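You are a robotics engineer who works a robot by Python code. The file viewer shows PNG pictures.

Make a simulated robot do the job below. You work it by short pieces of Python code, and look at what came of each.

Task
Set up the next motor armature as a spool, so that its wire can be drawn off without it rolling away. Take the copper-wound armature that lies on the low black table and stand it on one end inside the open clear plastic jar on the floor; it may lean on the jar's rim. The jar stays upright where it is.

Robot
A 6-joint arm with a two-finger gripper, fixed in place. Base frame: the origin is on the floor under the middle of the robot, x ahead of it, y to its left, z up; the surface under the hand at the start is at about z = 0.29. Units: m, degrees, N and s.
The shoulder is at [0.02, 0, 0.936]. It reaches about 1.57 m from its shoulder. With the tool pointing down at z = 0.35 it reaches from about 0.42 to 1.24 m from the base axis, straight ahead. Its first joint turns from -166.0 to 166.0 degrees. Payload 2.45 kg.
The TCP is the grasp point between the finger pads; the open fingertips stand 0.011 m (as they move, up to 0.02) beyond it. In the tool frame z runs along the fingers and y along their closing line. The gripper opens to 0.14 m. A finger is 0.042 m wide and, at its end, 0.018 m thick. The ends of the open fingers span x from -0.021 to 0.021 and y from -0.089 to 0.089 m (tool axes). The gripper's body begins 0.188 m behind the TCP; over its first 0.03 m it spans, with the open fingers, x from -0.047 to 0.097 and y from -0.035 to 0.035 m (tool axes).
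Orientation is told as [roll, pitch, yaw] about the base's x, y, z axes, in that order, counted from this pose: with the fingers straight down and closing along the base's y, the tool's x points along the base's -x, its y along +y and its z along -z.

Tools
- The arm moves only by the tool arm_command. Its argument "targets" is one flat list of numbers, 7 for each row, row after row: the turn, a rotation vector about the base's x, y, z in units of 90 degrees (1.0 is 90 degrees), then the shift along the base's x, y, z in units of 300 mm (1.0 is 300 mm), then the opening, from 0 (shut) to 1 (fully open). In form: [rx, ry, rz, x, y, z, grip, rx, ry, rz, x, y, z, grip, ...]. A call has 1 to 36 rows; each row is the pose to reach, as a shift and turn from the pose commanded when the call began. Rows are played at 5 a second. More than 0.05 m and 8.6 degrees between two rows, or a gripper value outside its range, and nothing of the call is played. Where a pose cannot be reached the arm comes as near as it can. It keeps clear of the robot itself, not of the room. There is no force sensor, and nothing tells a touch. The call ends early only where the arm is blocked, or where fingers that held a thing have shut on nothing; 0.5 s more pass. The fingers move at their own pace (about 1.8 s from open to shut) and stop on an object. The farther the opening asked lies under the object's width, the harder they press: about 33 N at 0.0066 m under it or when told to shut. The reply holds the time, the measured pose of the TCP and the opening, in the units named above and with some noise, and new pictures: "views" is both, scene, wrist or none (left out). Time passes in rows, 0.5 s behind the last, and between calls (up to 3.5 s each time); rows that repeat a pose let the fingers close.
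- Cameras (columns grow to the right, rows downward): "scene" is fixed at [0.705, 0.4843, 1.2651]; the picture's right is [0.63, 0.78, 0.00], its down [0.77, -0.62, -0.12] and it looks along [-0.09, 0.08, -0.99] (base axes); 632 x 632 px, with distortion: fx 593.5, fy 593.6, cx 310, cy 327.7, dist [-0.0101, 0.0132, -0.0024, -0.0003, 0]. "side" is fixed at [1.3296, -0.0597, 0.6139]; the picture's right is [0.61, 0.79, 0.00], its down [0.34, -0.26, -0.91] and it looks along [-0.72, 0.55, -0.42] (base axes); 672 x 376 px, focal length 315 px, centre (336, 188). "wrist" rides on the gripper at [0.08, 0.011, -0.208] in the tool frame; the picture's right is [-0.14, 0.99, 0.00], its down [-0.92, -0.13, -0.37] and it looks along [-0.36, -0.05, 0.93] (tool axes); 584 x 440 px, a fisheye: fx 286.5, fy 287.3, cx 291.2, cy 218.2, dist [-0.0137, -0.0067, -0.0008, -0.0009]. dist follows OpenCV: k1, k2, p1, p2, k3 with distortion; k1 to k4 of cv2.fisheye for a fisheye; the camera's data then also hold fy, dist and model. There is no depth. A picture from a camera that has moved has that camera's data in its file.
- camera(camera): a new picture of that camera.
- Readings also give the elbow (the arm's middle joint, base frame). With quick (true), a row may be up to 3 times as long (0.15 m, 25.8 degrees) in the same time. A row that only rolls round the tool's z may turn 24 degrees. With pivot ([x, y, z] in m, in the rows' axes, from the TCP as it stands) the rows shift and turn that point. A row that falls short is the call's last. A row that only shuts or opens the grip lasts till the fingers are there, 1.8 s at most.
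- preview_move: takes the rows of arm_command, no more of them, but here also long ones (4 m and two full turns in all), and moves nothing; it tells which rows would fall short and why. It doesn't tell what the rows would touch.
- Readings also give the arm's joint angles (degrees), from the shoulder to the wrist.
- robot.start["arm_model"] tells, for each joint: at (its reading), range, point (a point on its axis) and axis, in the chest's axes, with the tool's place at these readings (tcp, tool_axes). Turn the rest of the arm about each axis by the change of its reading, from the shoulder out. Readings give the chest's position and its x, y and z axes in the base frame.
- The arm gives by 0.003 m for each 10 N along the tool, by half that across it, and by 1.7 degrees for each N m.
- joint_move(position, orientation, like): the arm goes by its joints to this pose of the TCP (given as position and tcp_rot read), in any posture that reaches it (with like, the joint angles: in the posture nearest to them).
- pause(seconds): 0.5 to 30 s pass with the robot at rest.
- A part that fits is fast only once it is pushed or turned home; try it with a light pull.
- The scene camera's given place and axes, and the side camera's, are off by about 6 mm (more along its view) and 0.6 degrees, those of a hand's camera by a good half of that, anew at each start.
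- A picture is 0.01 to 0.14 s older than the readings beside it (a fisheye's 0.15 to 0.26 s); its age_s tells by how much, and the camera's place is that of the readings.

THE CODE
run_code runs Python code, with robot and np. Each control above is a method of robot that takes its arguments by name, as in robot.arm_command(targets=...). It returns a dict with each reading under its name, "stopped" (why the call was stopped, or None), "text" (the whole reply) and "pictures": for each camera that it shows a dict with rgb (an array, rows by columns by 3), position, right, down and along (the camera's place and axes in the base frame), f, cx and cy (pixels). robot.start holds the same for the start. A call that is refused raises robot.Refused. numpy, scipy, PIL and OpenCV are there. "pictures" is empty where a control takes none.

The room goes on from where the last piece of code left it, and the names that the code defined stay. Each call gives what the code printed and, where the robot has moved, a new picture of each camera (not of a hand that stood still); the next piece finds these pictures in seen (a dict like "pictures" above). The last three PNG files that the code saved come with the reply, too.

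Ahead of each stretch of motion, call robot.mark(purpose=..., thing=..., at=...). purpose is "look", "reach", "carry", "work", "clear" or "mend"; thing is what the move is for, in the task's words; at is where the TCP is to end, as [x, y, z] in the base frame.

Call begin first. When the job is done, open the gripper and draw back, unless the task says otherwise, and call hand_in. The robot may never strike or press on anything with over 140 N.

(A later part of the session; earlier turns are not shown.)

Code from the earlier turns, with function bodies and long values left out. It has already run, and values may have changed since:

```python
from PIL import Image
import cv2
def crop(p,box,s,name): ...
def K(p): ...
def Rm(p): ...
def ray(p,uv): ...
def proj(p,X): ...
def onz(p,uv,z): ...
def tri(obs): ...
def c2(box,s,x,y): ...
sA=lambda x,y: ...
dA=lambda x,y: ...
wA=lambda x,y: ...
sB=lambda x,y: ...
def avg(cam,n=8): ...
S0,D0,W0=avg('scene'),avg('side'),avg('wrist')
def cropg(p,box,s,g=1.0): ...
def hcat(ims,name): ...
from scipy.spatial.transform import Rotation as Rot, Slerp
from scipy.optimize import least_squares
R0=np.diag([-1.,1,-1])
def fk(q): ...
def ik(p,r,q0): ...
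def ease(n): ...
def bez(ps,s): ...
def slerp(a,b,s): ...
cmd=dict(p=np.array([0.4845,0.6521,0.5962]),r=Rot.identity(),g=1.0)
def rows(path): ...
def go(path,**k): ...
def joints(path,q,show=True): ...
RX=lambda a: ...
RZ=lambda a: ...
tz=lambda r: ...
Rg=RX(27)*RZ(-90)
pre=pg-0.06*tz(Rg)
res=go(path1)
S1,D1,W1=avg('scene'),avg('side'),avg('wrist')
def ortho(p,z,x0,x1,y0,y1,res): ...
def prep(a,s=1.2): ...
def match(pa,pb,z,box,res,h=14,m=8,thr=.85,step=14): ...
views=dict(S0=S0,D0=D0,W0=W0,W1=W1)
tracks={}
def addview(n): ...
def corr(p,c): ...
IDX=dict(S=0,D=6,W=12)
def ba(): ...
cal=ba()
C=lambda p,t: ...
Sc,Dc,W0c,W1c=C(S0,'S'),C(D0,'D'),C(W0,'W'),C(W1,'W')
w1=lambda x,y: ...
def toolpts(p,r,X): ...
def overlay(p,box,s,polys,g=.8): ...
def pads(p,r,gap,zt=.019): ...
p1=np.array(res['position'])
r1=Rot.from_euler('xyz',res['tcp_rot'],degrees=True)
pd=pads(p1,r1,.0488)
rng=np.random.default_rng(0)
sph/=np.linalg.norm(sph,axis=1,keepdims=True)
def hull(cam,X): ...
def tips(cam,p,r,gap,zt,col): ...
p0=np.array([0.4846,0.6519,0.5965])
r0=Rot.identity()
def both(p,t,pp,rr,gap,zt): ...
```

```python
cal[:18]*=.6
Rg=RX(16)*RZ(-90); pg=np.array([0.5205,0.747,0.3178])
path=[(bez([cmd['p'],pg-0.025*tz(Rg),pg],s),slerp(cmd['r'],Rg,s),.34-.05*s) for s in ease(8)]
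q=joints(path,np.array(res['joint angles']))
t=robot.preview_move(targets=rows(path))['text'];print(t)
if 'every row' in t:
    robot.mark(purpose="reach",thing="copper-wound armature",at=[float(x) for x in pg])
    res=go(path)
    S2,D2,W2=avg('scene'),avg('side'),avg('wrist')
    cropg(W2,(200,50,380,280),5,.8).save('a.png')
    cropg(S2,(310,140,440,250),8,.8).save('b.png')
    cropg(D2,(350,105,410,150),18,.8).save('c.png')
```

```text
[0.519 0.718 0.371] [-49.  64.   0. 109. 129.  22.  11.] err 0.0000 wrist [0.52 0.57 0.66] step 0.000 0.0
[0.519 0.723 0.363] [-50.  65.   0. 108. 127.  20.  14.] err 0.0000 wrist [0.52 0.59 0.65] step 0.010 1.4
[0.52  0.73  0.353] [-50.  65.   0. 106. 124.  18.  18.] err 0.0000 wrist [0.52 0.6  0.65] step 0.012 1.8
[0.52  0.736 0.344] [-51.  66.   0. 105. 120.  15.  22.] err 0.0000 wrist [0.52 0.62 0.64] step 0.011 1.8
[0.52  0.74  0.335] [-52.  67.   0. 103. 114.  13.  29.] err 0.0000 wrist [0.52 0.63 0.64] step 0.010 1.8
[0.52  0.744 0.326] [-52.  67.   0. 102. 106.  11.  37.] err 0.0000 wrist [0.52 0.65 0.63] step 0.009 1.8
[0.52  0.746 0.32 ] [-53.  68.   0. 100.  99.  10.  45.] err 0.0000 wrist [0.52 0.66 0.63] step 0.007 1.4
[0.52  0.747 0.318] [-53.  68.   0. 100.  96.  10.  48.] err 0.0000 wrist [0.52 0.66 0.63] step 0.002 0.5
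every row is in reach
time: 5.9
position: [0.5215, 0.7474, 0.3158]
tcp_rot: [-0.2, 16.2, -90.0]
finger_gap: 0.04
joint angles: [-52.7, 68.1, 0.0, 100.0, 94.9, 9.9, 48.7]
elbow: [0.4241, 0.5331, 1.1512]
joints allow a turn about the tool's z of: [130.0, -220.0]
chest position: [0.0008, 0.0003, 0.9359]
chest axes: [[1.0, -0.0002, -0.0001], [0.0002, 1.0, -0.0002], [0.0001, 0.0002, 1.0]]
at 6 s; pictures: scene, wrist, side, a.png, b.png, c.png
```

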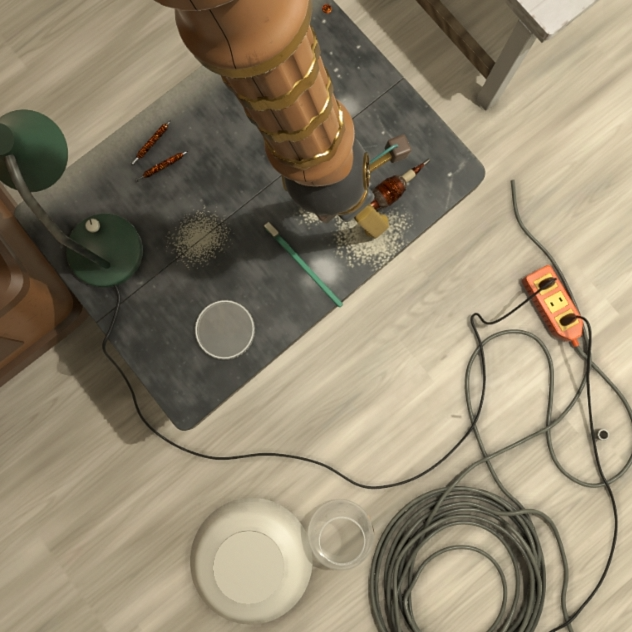

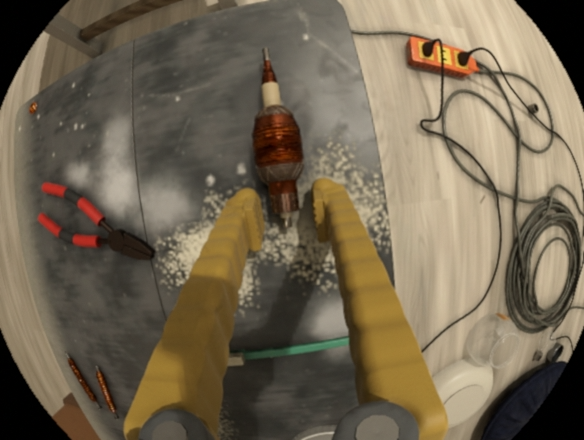

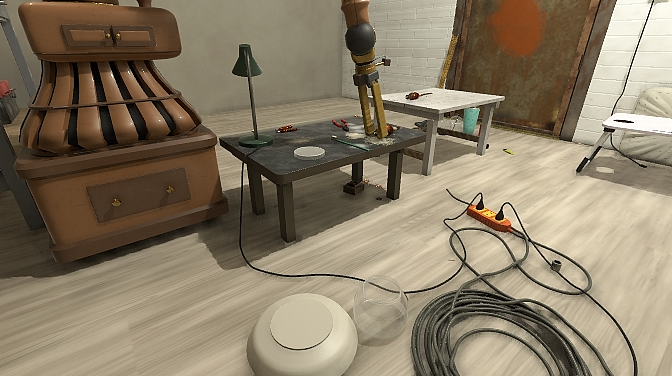

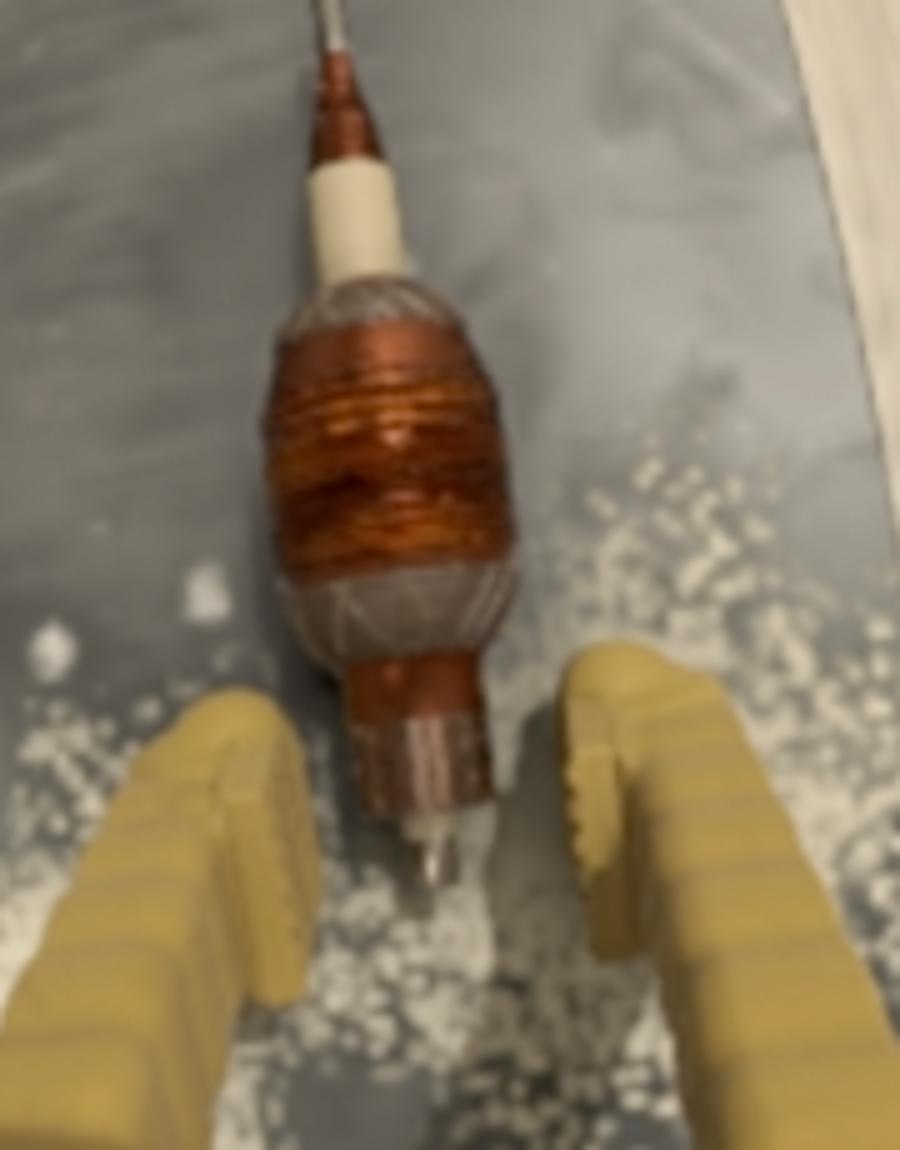

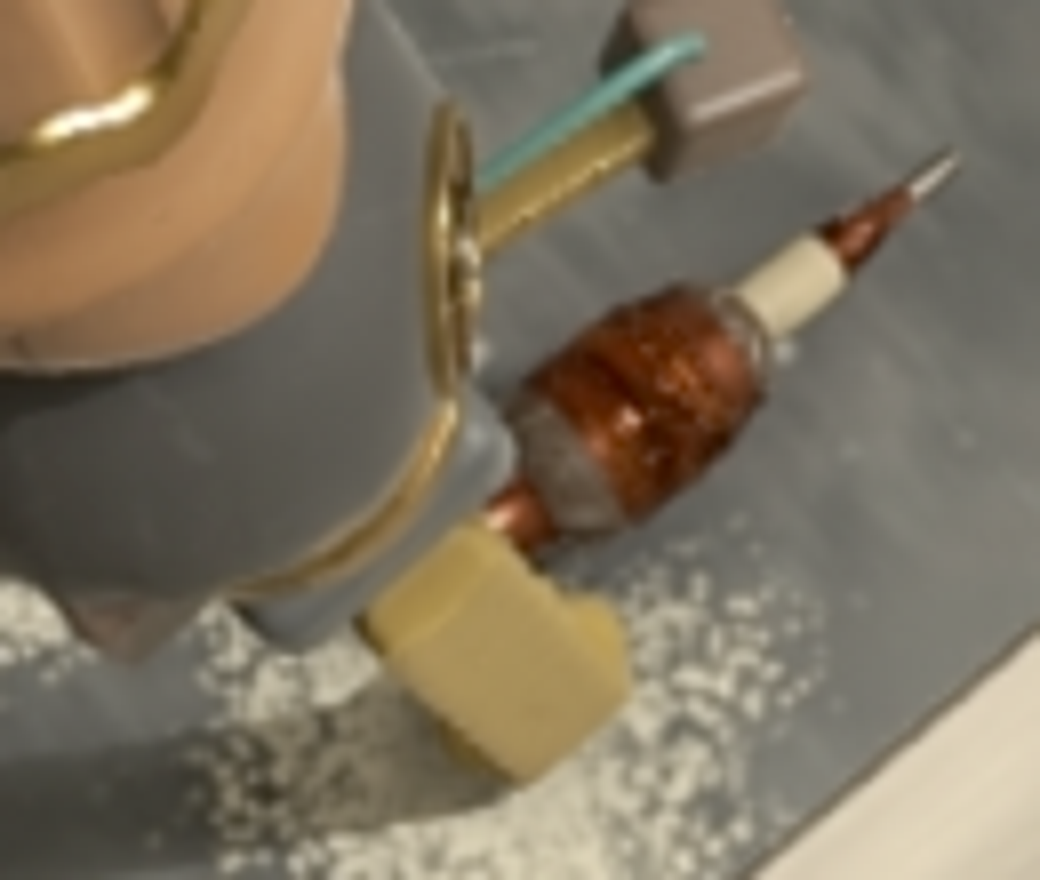

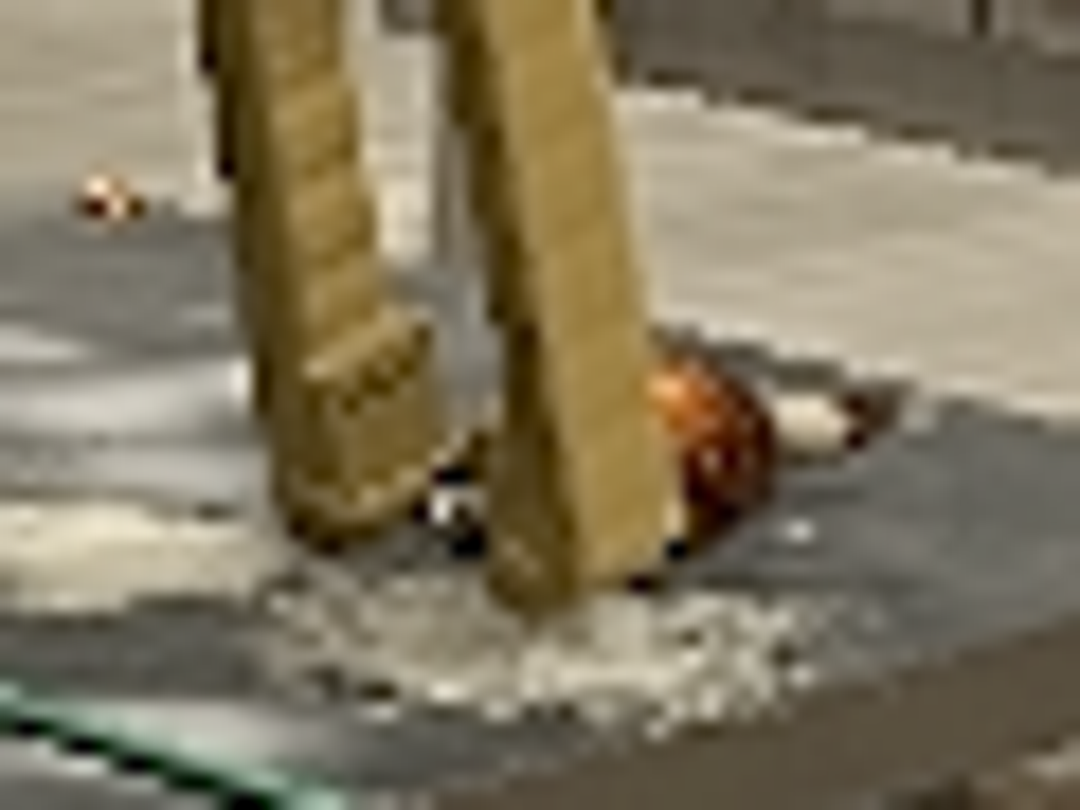

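```python
pg=pg+[-.002,-.0003,0]
robot.mark(purpose="reach",thing="copper-wound armature",at=[float(x) for x in pg])
res=go([(pg,Rg,.23),(pg,Rg,0.0)])
S3,D3,W3=avg('scene'),avg('side'),avg('wrist')
hcat([cropg(W2,(220,35,350,265),4,.8),cropg(W3,(220,35,350,265),4,.8)],'a.png')
```

```text
time: 7.0
position: [0.5186, 0.7455, 0.3165]
tcp_rot: [-0.2, 16.2, -90.0]
finger_gap: 0.022
joint angles: [-52.8, 68.0, 0.0, 100.2, 96.3, 9.8, 47.6]
elbow: [0.4225, 0.5286, 1.1493]
joints allow a turn about the tool's z of: [130.0, -220.0]
chest position: [0.0008, 0.0003, 0.9359]
chest axes: [[1.0, -0.0002, -0.0001], [0.0002, 1.0, -0.0002], [0.0001, 0.0002, 1.0]]
at 7 s; pictures: scene, wrist, side, a.png
```

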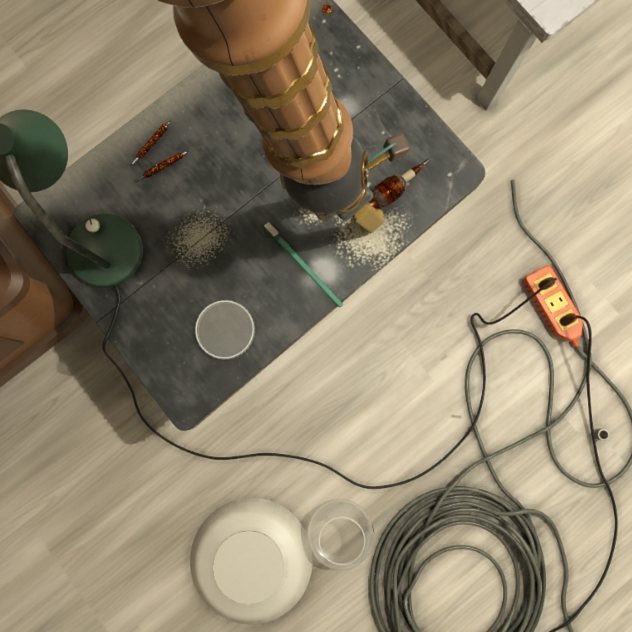

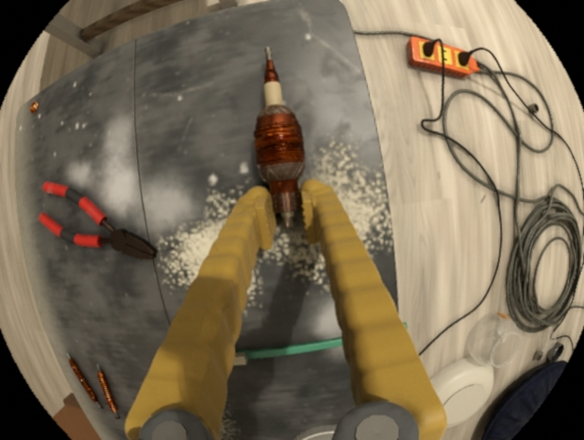

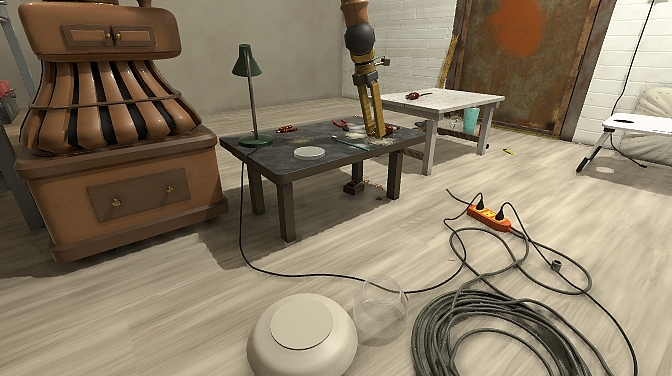

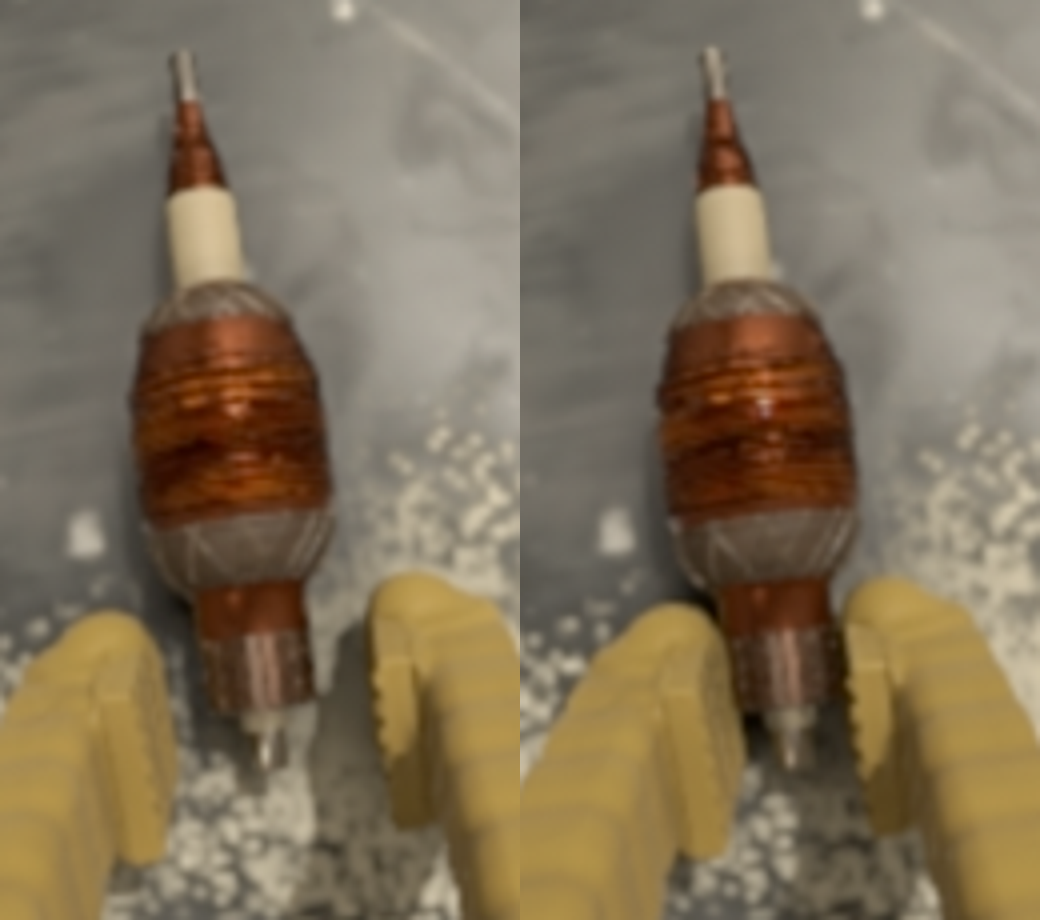

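```python
jar=np.array([0.950,0.3635,0.0])
tip_rel=Rg.inv().apply(np.array([0.5195,0.891,0.3095])-np.array([0.5186,0.7462,0.3168]))
Rj=RZ(30)*RX(-60)*RZ(-90); h=RZ(30).apply([0,-1.,0])
pj=jar-.006*h+[0,0,.004]-Rj.apply(tip_rel);print(pj,Rj.apply(tip_rel))
pl=pg+[.012,-.008,.075]
lift=[(bez([pg,pg+[0,0,.04],pl],s),slerp(Rg,Rj,.04*max(0,(s-.4)/.6)),0) for s in ease(7)]
ph=pj+[0,0,.125]
carry=[(bez([pl,pl+[.05,-.04,.13],ph+[0,0,.24],ph],s),slerp(lift[-1][1],Rj,min(1,s/.9)),0) for s in ease(24)]
q=joints(lift+carry+[(pj,Rj,0)],np.array(res['joint angles']))
t=robot.preview_move(targets=rows(lift+carry+[(pj,Rj,0)]))['text'];print(t)
if 'every row' in t:
    robot.mark(purpose="carry",thing="copper-wound armature",at=[float(x) for x in pj])
    res=go(lift)
    S4,D4,W4=avg('scene'),avg('side'),avg('wrist')
    hcat([cropg(W3,(220,35,350,265),4,.8),cropg(W4,(220,35,350,265),4,.8)],'a.png')
```

```text
[0.9602 0.344  0.1463] [-0.0132  0.0247 -0.1423]
[0.519 0.747 0.322] [-53.  68.   0. 100.  96.  10.  48.] err 0.0000 wrist [0.52 0.66 0.63] step 0.000 0.0
[0.519 0.746 0.335] [-53.  67.   0. 101.  93.  10.  51.] err 0.0000 wrist [0.52 0.66 0.64] step 0.013 0.0
[0.52  0.745 0.349] [-53.  66.   0. 102.  90.  10.  54.] err 0.0000 wrist [0.52 0.66 0.66] step 0.015 0.0
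[0.523 0.744 0.364] [-53.  64.   0. 102.  80.   9.  64.] err 0.0000 wrist [0.52 0.66 0.67] step 0.015 1.0
[0.526 0.742 0.378] [-53.  63.   0. 102.  69.   9.  75.] err 0.0000 wrist [0.52 0.66 0.69] step 0.014 1.0
[0.529 0.74  0.389] [-53.  62.   0. 102.  59.   9.  84.] err 0.0000 wrist [0.53 0.67 0.7 ] step 0.012 0.9
[0.53  0.739 0.393] [-53.  62.   0. 102.  56.   9.  87.] err 0.0000 wrist [0.53 0.67 0.7 ] step 0.004 0.3
[0.531 0.738 0.395] [-53.  62.   0. 102.  52.   9.  90.] err 0.0000 wrist [0.53 0.67 0.71] step 0.002 0.4
[0.534 0.736 0.4  ] [-53.  62.   0. 102.  42.   9. 100.] err 0.0000 wrist [0.53 0.67 0.71] step 0.006 1.2
[0.538 0.732 0.408] [-53.  61.   0. 101.  28.  10. 113.] err 0.0000 wrist [0.53 0.68 0.72] step 0.011 2.0
[0.547 0.725 0.419] [-53.  60.   0. 100.  14.  13. 126.] err 0.0000 wrist [0.54 0.68 0.74] step 0.016 2.8
[0.56  0.713 0.432] [-53.  60.   0. 100.   2.  16. 137.] err 0.0000 wrist [0.55 0.69 0.75] step 0.022 3.6
[0.58  0.696 0.446] [-52.  59.   0.  98.  -8.  21. 143.] err 0.0000 wrist [0.56 0.7  0.77] step 0.030 4.4
[0.605 0.673 0.458] [-51.  59.   0.  97. -15.  25. 147.] err 0.0000 wrist [0.58 0.7  0.78] step 0.036 4.8
[0.633 0.647 0.467] [-50.  59.   0.  96. -21.  30. 149.] err 0.0000 wrist [0.6  0.69 0.78] step 0.039 4.8
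[0.664 0.619 0.472] [-49.  59.   0.  94. -26.  34. 150.] err 0.0000 wrist [0.62 0.69 0.78] step 0.042 4.8
[0.697 0.589 0.475] [-47.  60.   0.  93. -31.  38. 151.] err 0.0000 wrist [0.65 0.68 0.78] step 0.044 4.8
[0.73  0.558 0.475] [-46.  61.   0.  91. -35.  41. 151.] err 0.0000 wrist [0.67 0.67 0.77] step 0.046 4.8
[0.764 0.526 0.471] [-44.  63.   0.  89. -40.  45. 151.] err 0.0000 wrist [0.7  0.66 0.75] step 0.046 4.8
[0.797 0.495 0.464] [-43.  64.   0.  87. -44.  48. 151.] err 0.0000 wrist [0.72 0.65 0.73] step 0.046 4.8
[0.83  0.466 0.453] [-41.  67.   0.  85. -49.  51. 151.] err 0.0000 wrist [0.74 0.64 0.71] step 0.045 4.8
[0.86  0.437 0.438] [-40.  69.   0.  83. -53.  54. 151.] err 0.0000 wrist [0.76 0.63 0.68] step 0.044 4.8
[0.888 0.412 0.42 ] [-39.  72.   0.  80. -58.  56. 151.] err 0.0000 wrist [0.78 0.61 0.64] step 0.042 4.8
[0.912 0.389 0.398] [-38.  75.   0.  78. -62.  59. 151.] err 0.0000 wrist [0.79 0.61 0.6 ] step 0.040 4.8
[0.932 0.37  0.373] [-37.  79.   0.  74. -66.  62. 151.] err 0.0000 wrist [0.8  0.6  0.56] step 0.038 4.8
[0.946 0.357 0.346] [-37.  82.   0.  71. -69.  65. 151.] err 0.0000 wrist [0.81 0.59 0.51] step 0.033 4.4
[0.954 0.35  0.321] [-37.  85.   0.  69. -70.  66. 151.] err 0.0000 wrist [0.82 0.59 0.48] step 0.027 1.4
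[0.958 0.346 0.3  ] [-36.  87.   0.  67. -70.  66. 151.] err 0.0000 wrist [0.82 0.59 0.46] step 0.022 0.0
[0.96  0.344 0.284] [-36.  88.   0.  65. -70.  66. 151.] err 0.0000 wrist [0.82 0.58 0.44] step 0.016 0.0
[0.96  0.344 0.275] [-36.  89.   0.  64. -70.  66. 151.] err 0.0000 wrist [0.82 0.58 0.43] step 0.010 0.0
[0.96  0.344 0.271] [-36.  89.   0.  64. -70.  66. 151.] err 0.0000 wrist [0.82 0.58 0.43] step 0.003 0.0
[0.96  0.344 0.146] [-36. 101.   0.  50. -69.  67. 148.] err 0.0000 wrist [0.82 0.58 0.31] step 0.125 0.0
every row is in reach
time: 8.8
position: [0.531, 0.7388, 0.3929]
tcp_rot: [1.0, 13.3, -88.7]
finger_gap: 0.0219
joint angles: [-52.7, 62.1, 0.0, 102.2, 58.8, 8.8, 83.7]
elbow: [0.4102, 0.5108, 1.2236]
joints allow a turn about the tool's z of: [90.0, -260.0]
chest position: [0.0008, 0.0003, 0.9359]
chest axes: [[1.0, -0.0002, -0.0001], [0.0002, 1.0, -0.0002], [0.0001, 0.0002, 1.0]]
at 9 s; pictures: scene, wrist, side, a.png
```

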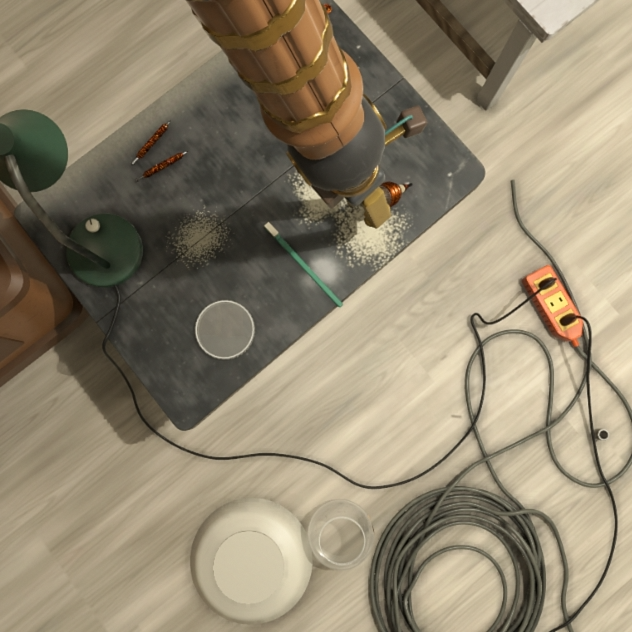

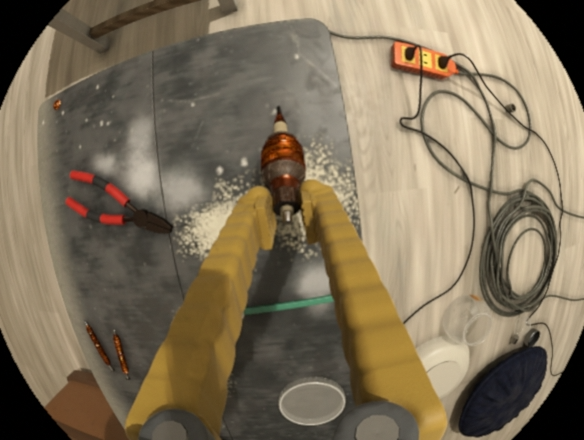

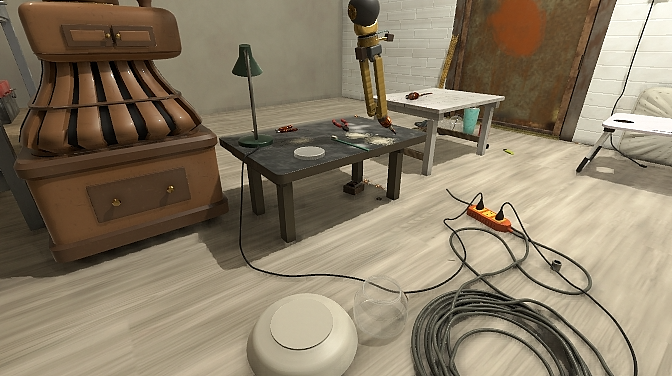

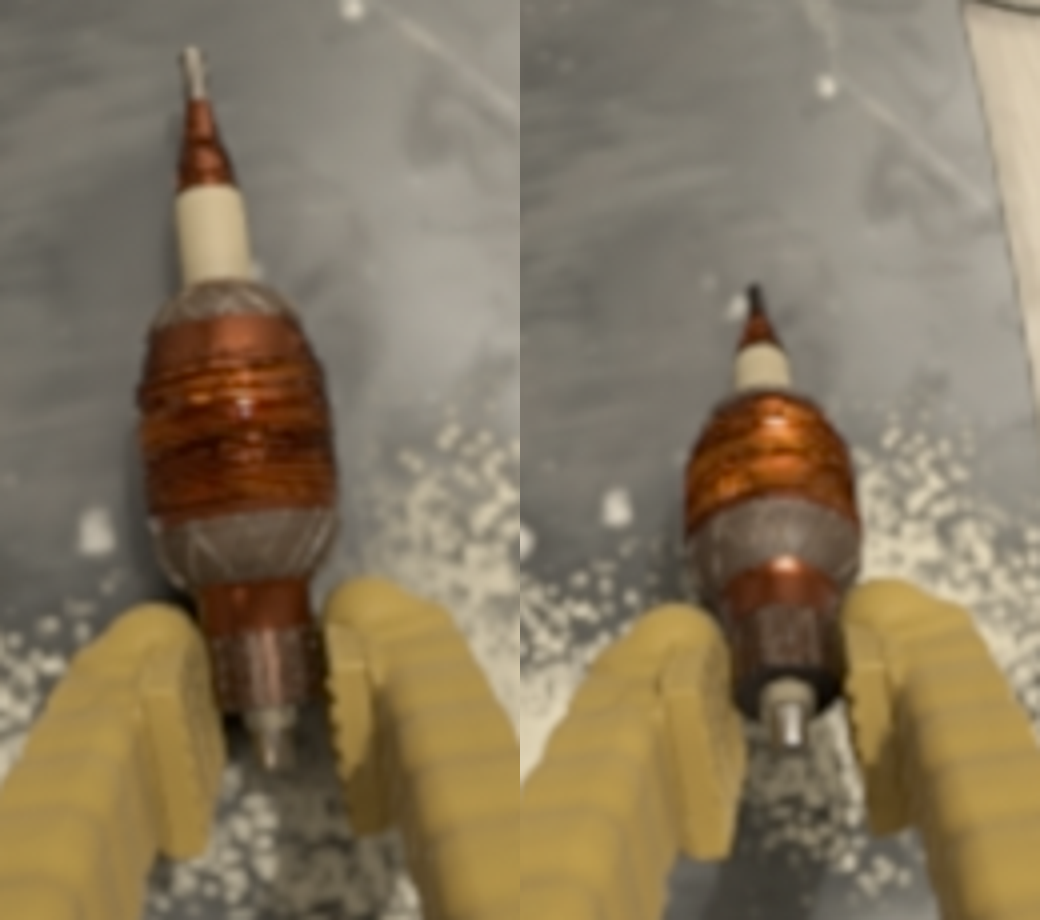

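```python
prof=np.array([(0,.0022),(.0145,.0025),(.034,.007),(.056,.0075),(.057,.011),(.064,.0155),(.079,.020),(.102,.0195),(.118,.0145),(.119,.0108),(.1435,.0108),(.1436,.004),(.149,.004),(.156,.0028)])
def armpoly(cam,tip,u,col):
    o=[];L=[];Rr=[]
    for s,r in prof:
        c=tip+s*u;n=np.cross(u,c-cam['position']);n/=np.linalg.norm(n);L.append(c+r*n);Rr.append(c-r*n)
    return [(cam,np.array(L+Rr[::-1]+L[:1]),col)]
hcat([cropg(S4,(350,160,430,240),8,.8),cropg(D4,(365,100,410,145),14,.8)],'a.png')
def wtool(p,pp,rr):
    q=C(p,'W');T=rr.as_matrix()@R0;q['position']=(q['position']-pp)@T
    q['right'],q['down'],q['along']=Rm(q)@T;return q
WT=[wtool(W0,p0,r0),wtool(W1,p1,r1),wtool(W3,np.array([0.5186,0.7455,0.3165]),Rot.from_euler('xyz',[-.2,16.2,-90],degrees=True)),wtool(W4,np.array(res['position']),Rot.from_euler('xyz',res['tcp_rot'],degrees=True))]
for w in WT: print(w['position'],w['along'])
Wt=dict(WT[0]);
for k in ('position','right','down','along'): Wt[k]=np.mean([w[k] for w in WT],0)
w3=lambda x,y:c2((220,35),4,x,y)
W4c=C(W4,'W')
d=ray(W4c,w3(753-520,285));piv=cmd['p']+cmd['r'].apply(Rg.inv().apply([0,.010,-.006]))
for t in np.arange(.28,.36,.005):
    X=W4c['position']+t*d;print(X,round(np.linalg.norm(X-piv),4),proj(C(S4,'S'),X),proj(C(D4,'D'),X))
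```

```text
[ 0.0755  0.0138 -0.2075] [-0.3611 -0.0515  0.9311]
[ 0.0777  0.014  -0.2087] [-0.3621 -0.0503  0.9307]
[ 0.0788  0.0118 -0.2086] [-0.364  -0.048   0.9302]
[ 0.0752  0.0128 -0.2091] [-0.3628 -0.0519  0.9304]
[0.5303 0.8347 0.3431] 0.0965 [410.7189 176.1237] [394.1083 120.8059]
[0.5301 0.836  0.3382] 0.0999 [410.7582 176.6983] [394.2114 122.0264]
[0.53   0.8372 0.3334] 0.1034 [410.7971 177.2671] [394.314 123.241]
[0.5298 0.8385 0.3286] 0.107 [410.8356 177.8302] [394.4161 124.4498]
[0.5296 0.8397 0.3237] 0.1107 [410.8737 178.3876] [394.5177 125.6529]
[0.5295 0.841  0.3189] 0.1146 [410.9115 178.9393] [394.6188 126.8502]
[0.5293 0.8423 0.314 ] 0.1185 [410.9488 179.4856] [394.7195 128.0419]
[0.5291 0.8435 0.3092] 0.1225 [410.9858 180.0265] [394.8196 129.2279]
[0.529  0.8448 0.3044] 0.1265 [411.0224 180.562 ] [394.9193 130.4083]
[0.5288 0.846  0.2995] 0.1306 [411.0587 181.0922] [395.0186 131.5832]
[0.5286 0.8473 0.2947] 0.1348 [411.0946 181.6173] [395.1173 132.7525]
[0.5285 0.8486 0.2899] 0.1391 [411.1302 182.1372] [395.2156 133.9164]
[0.5283 0.8498 0.285 ] 0.1434 [411.1654 182.6521] [395.3135 135.0748]
[0.5281 0.8511 0.2802] 0.1477 [411.2002 183.162 ] [395.4108 136.2278]
[0.528  0.8524 0.2754] 0.1521 [411.2348 183.6671] [395.5078 137.3755]
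[0.5278 0.8536 0.2705] 0.1565 [411.269  184.1673] [395.6043 138.5178]
at 9 s; pictures: a.png
```

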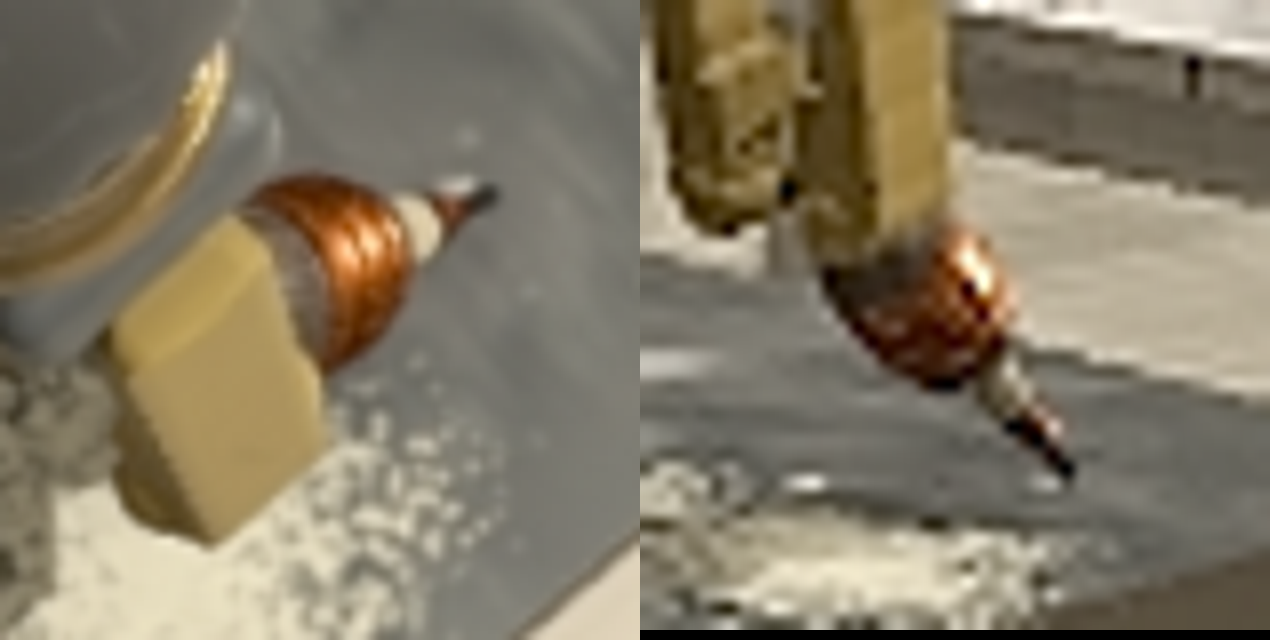

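```python
def onplane_tool(uv,y=0.):
    d=ray(Wt,uv);return Wt['position']+d*(y-Wt['position'][1])/d[1]
S4c,D4c=C(S4,'S'),C(D4,'D')
T,e=tri([(W4c,w3(753-520,285)),(S4c,c2((350,160),8,497,191)),(D4c,c2((365,100),14,1072-640,477))]);print(T,e)
d=ray(W4c,w3(792-520,738));ts=np.arange(.17,.26,.0002);Xs=W4c['position']+ts[:,None]*d
E=Xs[np.argmin(np.abs(np.linalg.norm(Xs-T,axis=1)-.156))];u=(E-T)/np.linalg.norm(E-T);print(E,u,np.degrees(np.arcsin(u[2])))
Tm=cmd['r'].as_matrix()@R0
print('in tool: tip',(T-cmd['p'])@Tm,'comm end',(T+.1435*u-cmd['p'])@Tm,'shoulder',(T+.119*u-cmd['p'])@Tm)
W3c=C(W3,'W');T3=onz(W3c,w3(191,46),.3105)
hcat([overlay(W3,(220,35,350,265),4,armpoly(W3c,T3,np.array([0,-1.,0]),(0,255,255))),overlay(W4,(220,35,350,265),4,armpoly(W4c,T,u,(0,255,255))),overlay(D4,(365,100,410,145),12,armpoly(D4c,T,u,(0,255,255))+tips(D4c,cmd['p'],cmd['r'],.022,.02,(255,0,0)))],'a.png')
print(T3)
```

```text
[0.5297 0.8478 0.2913] [array([1.1, 0.2]), array([-0.2, -0.7]), array([-0. ,  0.1])]
[0.5296 0.7332 0.3971] [-0.0007 -0.735   0.678 ] 42.69034347523964
in tool: tip [ 0.0834 -0.0002  0.1235] comm end [ 0.0026 -0.0009  0.0049] shoulder [ 0.0164 -0.0008  0.0251]
[0.5184 0.8935 0.3105]
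at 9 s; pictures: a.png
```

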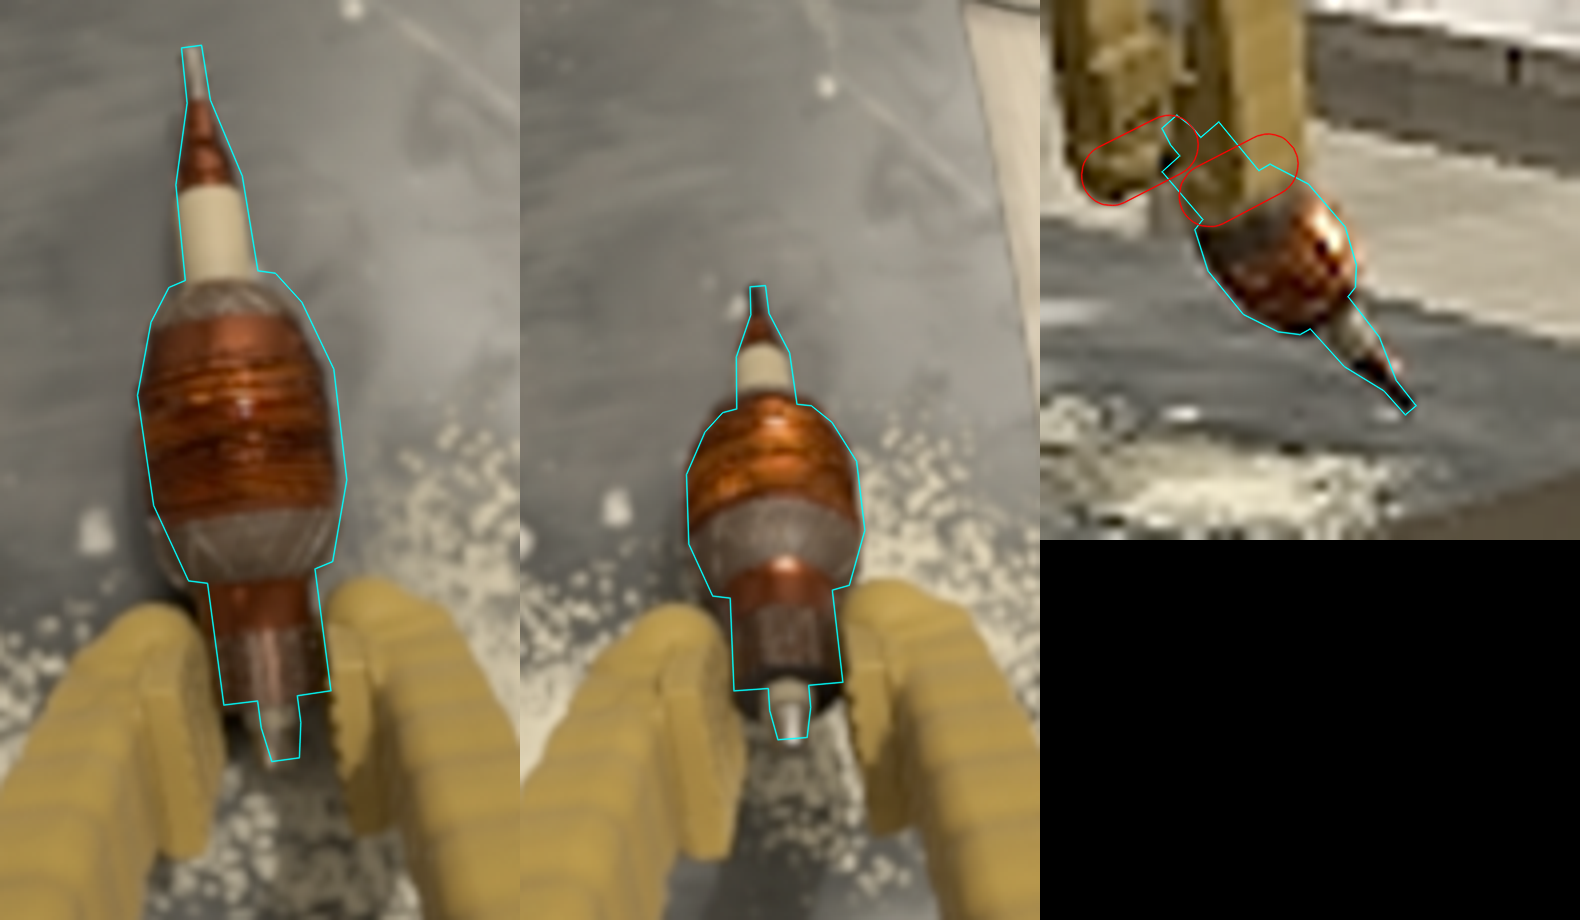

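```python
T[2]=.293
ax=np.cross(u,[0,0,1.]);ang=np.arccos(u[2]);ax/=np.linalg.norm(ax)
pa,ra=cmd['p'].copy(),cmd['r']
up=[]
for s in ease(16):
    a=np.clip(s/.85,0,1); a=a/.875 if a<.75 else 1-(1-a)**2/(2*.25*.875)
    l=np.clip((s-.6)/.4,0,1)
    Q=Rot.from_rotvec(ax*ang*a)
    up.append((T+Q.apply(pa-T)+np.array([.012*l**3,-.012*l**3,.04*l**1.5-.001*a]),Q*ra,0))
q=joints(up,np.array(res['joint angles']))
Ru=up[-1][1];off=Rot.from_rotvec(ax*ang).apply(pa-T);pj=jar+[0,0,.004]+off
q=joints([(pj+[0,0,.13],Ru,0),(pj,Ru,0)],q)
t=robot.preview_move(targets=rows(up+[(pj+[0,0,.13],Ru,0),(pj,Ru,0)]))['text'];print(t)
if 'every row' in t:
    robot.mark(purpose="carry",thing="copper-wound armature",at=[float(x) for x in pj])
    res=go(up)
    S5,D5,W5=avg('scene'),avg('side'),avg('wrist')
    hcat([cropg(W4,(220,85,350,265),4,.8),cropg(W5,(220,85,350,265),4,.8),cropg(D5,(375,65,425,140),10,.8)],'a.png')
```

```text
[0.531 0.74  0.394] [-53.  62.   0. 102.  49.   9.  93.] err 0.0000 wrist [0.53 0.67 0.71] step 0.000 0.0
[0.531 0.743 0.398] [-53.  62.   0. 100.  33.  11. 110.] err 0.0000 wrist [0.53 0.69 0.71] step 0.005 2.0
[0.531 0.75  0.403] [-54.  62.   0.  98.  15.  14. 129.] err 0.0000 wrist [0.53 0.71 0.72] step 0.009 3.3
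[0.531 0.759 0.411] [-56.  62.   0.  95.   3.  21. 142.] err 0.0000 wrist [0.53 0.75 0.73] step 0.012 4.6
[0.531 0.77  0.419] [-57.  63.   0.  90.  -4.  29. 150.] err 0.0000 wrist [0.53 0.79 0.74] step 0.014 5.3
[0.531 0.782 0.425] [-58.  65.   0.  85.  -8.  37. 154.] err 0.0000 wrist [0.53 0.83 0.74] step 0.014 5.3
[0.531 0.795 0.43 ] [-60.  66.   0.  80. -10.  46. 156.] err 0.0000 wrist [0.53 0.87 0.74] step 0.014 5.3
[0.531 0.808 0.435] [-61.  69.   0.  74. -12.  54. 158.] err 0.0000 wrist [0.53 0.91 0.74] step 0.014 5.3
[0.531 0.821 0.438] [-62.  72.   0.  67. -13.  63. 159.] err 0.0000 wrist [0.53 0.95 0.73] step 0.014 5.3
[0.531 0.834 0.442] [-63.  75.   0.  60. -14.  72. 159.] err 0.0000 wrist [0.53 0.99 0.72] step 0.014 5.2
[0.531 0.843 0.449] [-63.  77.   0.  55. -15.  79. 159.] err 0.0000 wrist [0.53 1.02 0.72] step 0.011 3.5
[0.533 0.845 0.458] [-64.  78.   0.  53. -15.  81. 159.] err 0.0000 wrist [0.53 1.02 0.72] step 0.009 1.5
[0.536 0.842 0.467] [-63.  77.   0.  53. -15.  81. 159.] err 0.0000 wrist [0.53 1.02 0.73] step 0.010 0.0
[0.539 0.839 0.474] [-63.  76.   0.  54. -15.  81. 158.] err 0.0000 wrist [0.54 1.02 0.74] step 0.008 0.0
[0.542 0.836 0.478] [-63.  76.   0.  54. -15.  81. 158.] err 0.0000 wrist [0.54 1.02 0.74] step 0.006 0.0
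[0.543 0.835 0.48 ] [-63.  76.   0.  55. -16.  81. 158.] err 0.0000 wrist [0.54 1.02 0.74] step 0.002 0.0
[0.951 0.363 0.282] [-30.  85.   0.  58. -34.  61. 142.] err 0.0000 wrist [0.95 0.54 0.55] step 0.000 0.0
[0.951 0.363 0.152] [-30.  96.   0.  44. -34.  62. 141.] err 0.0000 wrist [0.95 0.54 0.42] step 0.130 0.0
every row is in reach
time: 12.3
position: [0.542, 0.8357, 0.4787]
tcp_rot: [-0.4, -34.0, -88.4]
finger_gap: 0.0219
joint angles: [-62.8, 75.6, 0.0, 54.8, -15.3, 80.8, 158.1]
elbow: [0.3362, 0.6153, 1.0636]
joints allow a turn about the tool's z of: [10.0, -330.0]
chest position: [0.0008, 0.0003, 0.9359]
chest axes: [[1.0, -0.0002, -0.0001], [0.0002, 1.0, -0.0003], [0.0001, 0.0003, 1.0]]
at 12 s; pictures: scene, wrist, side, a.png
```

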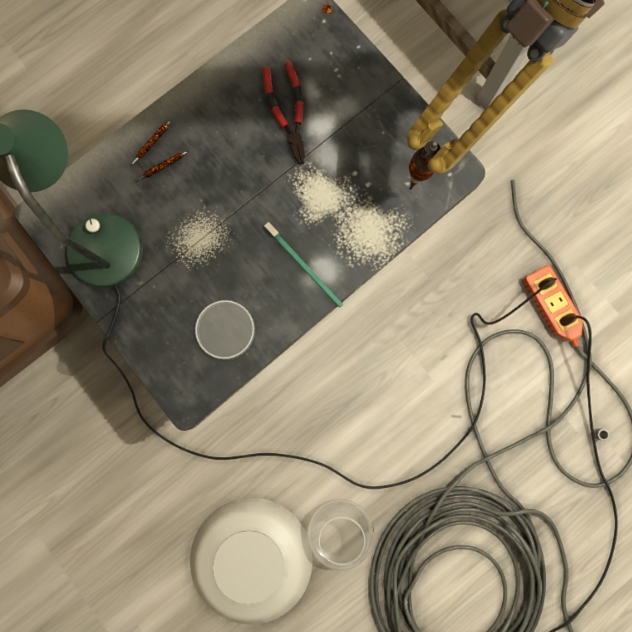

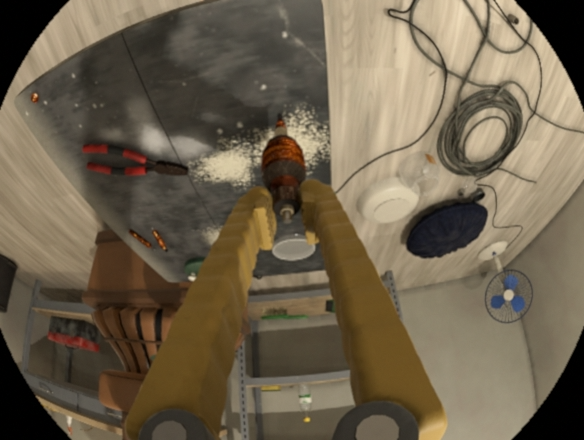

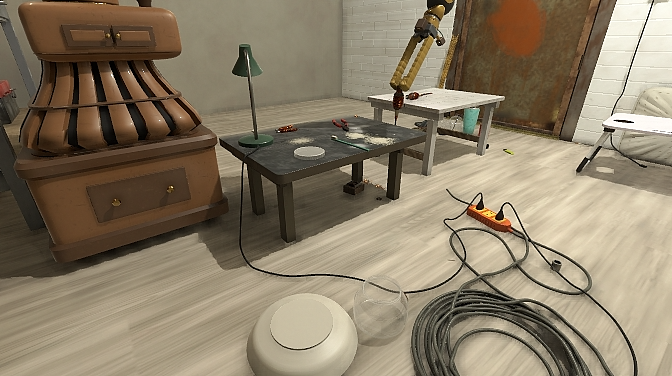

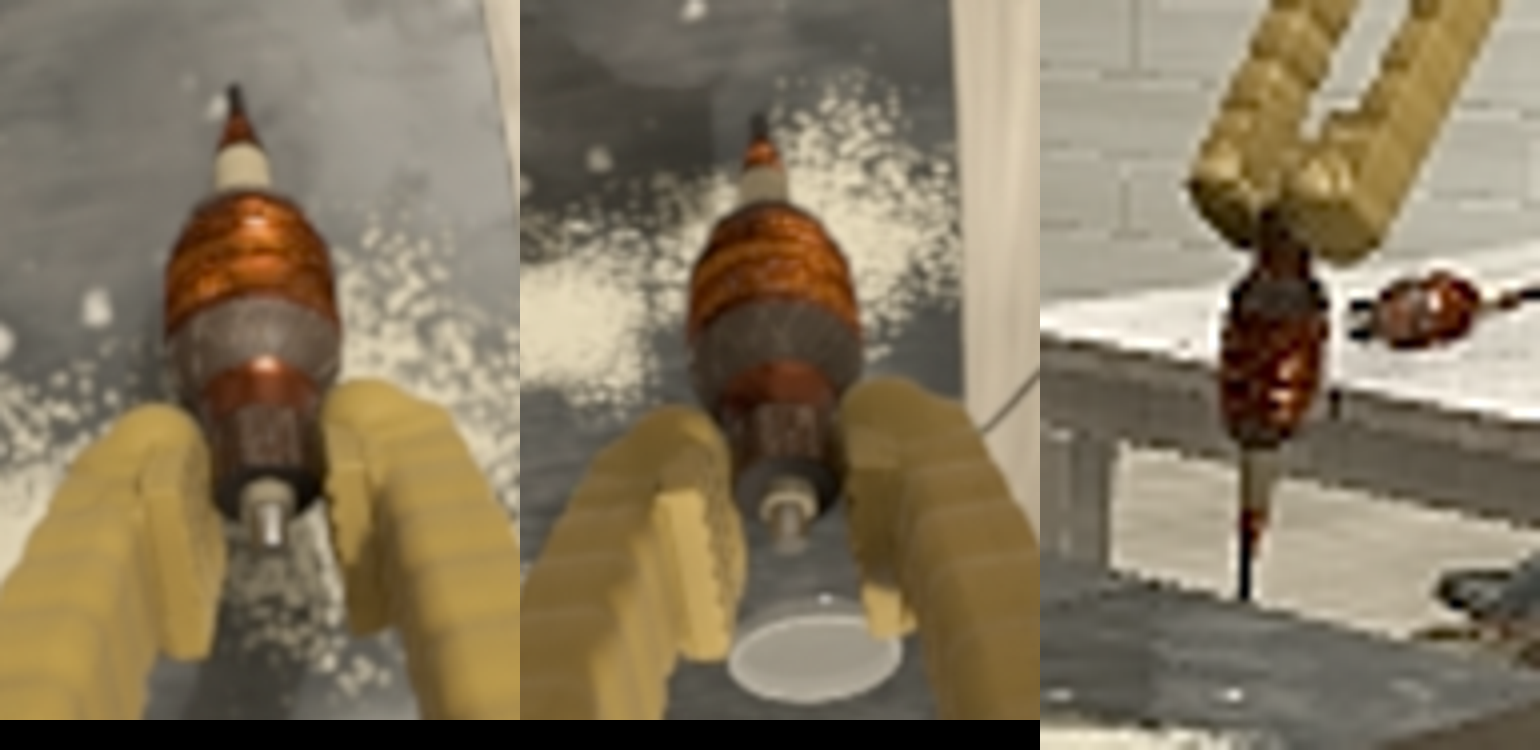

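```python
w5=lambda x,y:c2((220,85),4,x-520,y)
T5,e=tri([(C(W5,'W'),w5(758,112)),(C(D5,'D'),c2((375,65),10,1245-1040,602))]);print(T5,e)
Tm=cmd['r'].as_matrix()@R0;tt=(T5-cmd['p'])@Tm;print('tip in tool',tt,np.linalg.norm(tt),'before',np.linalg.norm([.0834,.1235]))
if np.linalg.norm(tt)<.1525:
    Rv=RX(3)*cmd['r'];off=-Rv.apply(R0@tt);print(off)
    pj=jar+[0,.005,.004]+off;ph=pj+[0,0,.125]
    pa=cmd['p'].copy()
    carry=[(bez([pa,pa+[.17,-.15,.035],ph+[-.02,.02,.2],ph],s),slerp(cmd['r'],Rv,s),0) for s in ease(28)]
    q=joints(carry,np.array(res['joint angles']))
    t=robot.preview_move(targets=rows(carry))['text'];print(t)
    if 'every row' in t:
        robot.mark(purpose="carry",thing="copper-wound armature",at=[float(x) for x in pj])
        res=go(carry)
        S6,D6,W6=avg('scene'),avg('side'),avg('wrist')
        cropg(W6,(200,20,370,250),5,.8).save('a.png')
        hcat([cropg(S6,(290,480,410,620),7,.9),cropg(D6,(340,170,430,360),5,.9)],'b.png')
```

```text
[0.5409 0.8278 0.3318] [array([ 0.7, -0.7]), array([-0.3, -0.1])]
tip in tool [ 0.0773 -0.0011  0.1266] 0.14830474907165322 before 0.14902285059681283
[ 0.0017 -0.0003  0.1483]
[0.544 0.834 0.48 ] [-63.  76.   0.  55. -16.  81. 158.] err 0.0000 wrist [0.54 1.01 0.74] step 0.000 0.0
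[0.55  0.829 0.481] [-62.  75.   0.  55. -16.  81. 158.] err 0.0000 wrist [0.55 1.01 0.75] step 0.007 0.0
[0.558 0.821 0.483] [-62.  75.   0.  56. -16.  80. 158.] err 0.0000 wrist [0.56 1.   0.75] step 0.012 0.1
[0.571 0.809 0.485] [-61.  74.   0.  57. -16.  79. 157.] err 0.0000 wrist [0.57 0.99 0.75] step 0.017 0.1
[0.587 0.794 0.487] [-60.  74.   0.  59. -17.  78. 157.] err 0.0000 wrist [0.58 0.97 0.75] step 0.022 0.1
[0.607 0.774 0.489] [-58.  73.   0.  60. -18.  77. 156.] err 0.0000 wrist [0.6  0.95 0.75] step 0.028 0.1
[0.631 0.75  0.491] [-57.  72.   0.  62. -19.  76. 155.] err 0.0000 wrist [0.63 0.93 0.76] step 0.034 0.1
[0.656 0.723 0.491] [-55.  71.   0.  64. -20.  74. 154.] err 0.0000 wrist [0.65 0.9  0.76] step 0.037 0.1
[0.682 0.695 0.491] [-53.  71.   0.  65. -21.  73. 153.] err 0.0000 wrist [0.68 0.87 0.76] step 0.038 0.1
[0.707 0.666 0.489] [-51.  70.   0.  67. -22.  71. 152.] err 0.0000 wrist [0.7  0.84 0.76] step 0.038 0.1
[0.732 0.638 0.486] [-49.  70.   0.  68. -23.  70. 151.] err 0.0000 wrist [0.73 0.81 0.75] step 0.038 0.1
[0.757 0.609 0.481] [-47.  70.   0.  69. -24.  68. 150.] err 0.0000 wrist [0.75 0.78 0.75] step 0.038 0.1
[0.78  0.581 0.474] [-45.  70.   0.  69. -25.  67. 149.] err 0.0000 wrist [0.78 0.75 0.74] step 0.037 0.1
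[0.803 0.553 0.467] [-43.  70.   0.  70. -26.  66. 148.] err 0.0000 wrist [0.8  0.73 0.74] step 0.037 0.1
[0.825 0.526 0.457] [-41.  71.   0.  70. -27.  65. 147.] err 0.0000 wrist [0.82 0.7  0.73] step 0.036 0.1
[0.846 0.5   0.446] [-39.  72.   0.  69. -28.  64. 146.] err 0.0000 wrist [0.84 0.67 0.72] step 0.035 0.1
[0.865 0.476 0.434] [-38.  72.   0.  69. -29.  63. 145.] err 0.0000 wrist [0.86 0.65 0.7 ] step 0.034 0.1
[0.883 0.454 0.419] [-36.  73.   0.  68. -30.  62. 144.] err 0.0000 wrist [0.88 0.62 0.69] step 0.032 0.1
[0.899 0.433 0.403] [-35.  74.   0.  67. -30.  61. 144.] err 0.0000 wrist [0.9  0.6  0.67] step 0.031 0.1
[0.914 0.415 0.384] [-33.  76.   0.  66. -31.  60. 143.] err 0.0000 wrist [0.91 0.58 0.66] step 0.030 0.1
[0.926 0.399 0.364] [-32.  77.   0.  65. -31.  60. 142.] err 0.0000 wrist [0.92 0.57 0.64] step 0.028 0.1
[0.936 0.387 0.344] [-31.  79.   0.  64. -32.  59. 142.] err 0.0000 wrist [0.93 0.56 0.62] step 0.026 0.1
[0.942 0.379 0.325] [-31.  80.   0.  62. -32.  59. 142.] err 0.0000 wrist [0.94 0.55 0.6 ] step 0.022 0.1
[0.947 0.374 0.309] [-30.  82.   0.  61. -32.  58. 141.] err 0.0000 wrist [0.94 0.54 0.58] step 0.018 0.1
[0.949 0.371 0.295] [-30.  83.   0.  60. -32.  58. 141.] err 0.0000 wrist [0.95 0.54 0.57] step 0.014 0.1
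[0.951 0.369 0.285] [-30.  83.   0.  59. -32.  58. 141.] err 0.0000 wrist [0.95 0.54 0.56] step 0.010 0.1
[0.951 0.368 0.279] [-30.  84.   0.  59. -32.  58. 141.] err 0.0000 wrist [0.95 0.53 0.55] step 0.006 0.0
[0.952 0.368 0.277] [-30.  84.   0.  59. -32.  58. 141.] err 0.0000 wrist [0.95 0.53 0.55] step 0.002 0.0
every row is in reach
time: 18.4
position: [0.9526, 0.3694, 0.2762]
tcp_rot: [-0.2, -31.6, -88.8]
finger_gap: 0.0219
joint angles: [-30.0, 84.3, 0.0, 58.3, -32.5, 58.5, 141.3]
elbow: [0.6228, 0.3495, 0.9561]
joints allow a turn about the tool's z of: [30.0, -310.0]
chest position: [0.0009, 0.0002, 0.9359]
chest axes: [[1.0, -0.0002, -0.0002], [0.0002, 1.0, -0.0001], [0.0002, 0.0001, 1.0]]
at 18 s; pictures: scene, wrist, side, a.png, b.png
```

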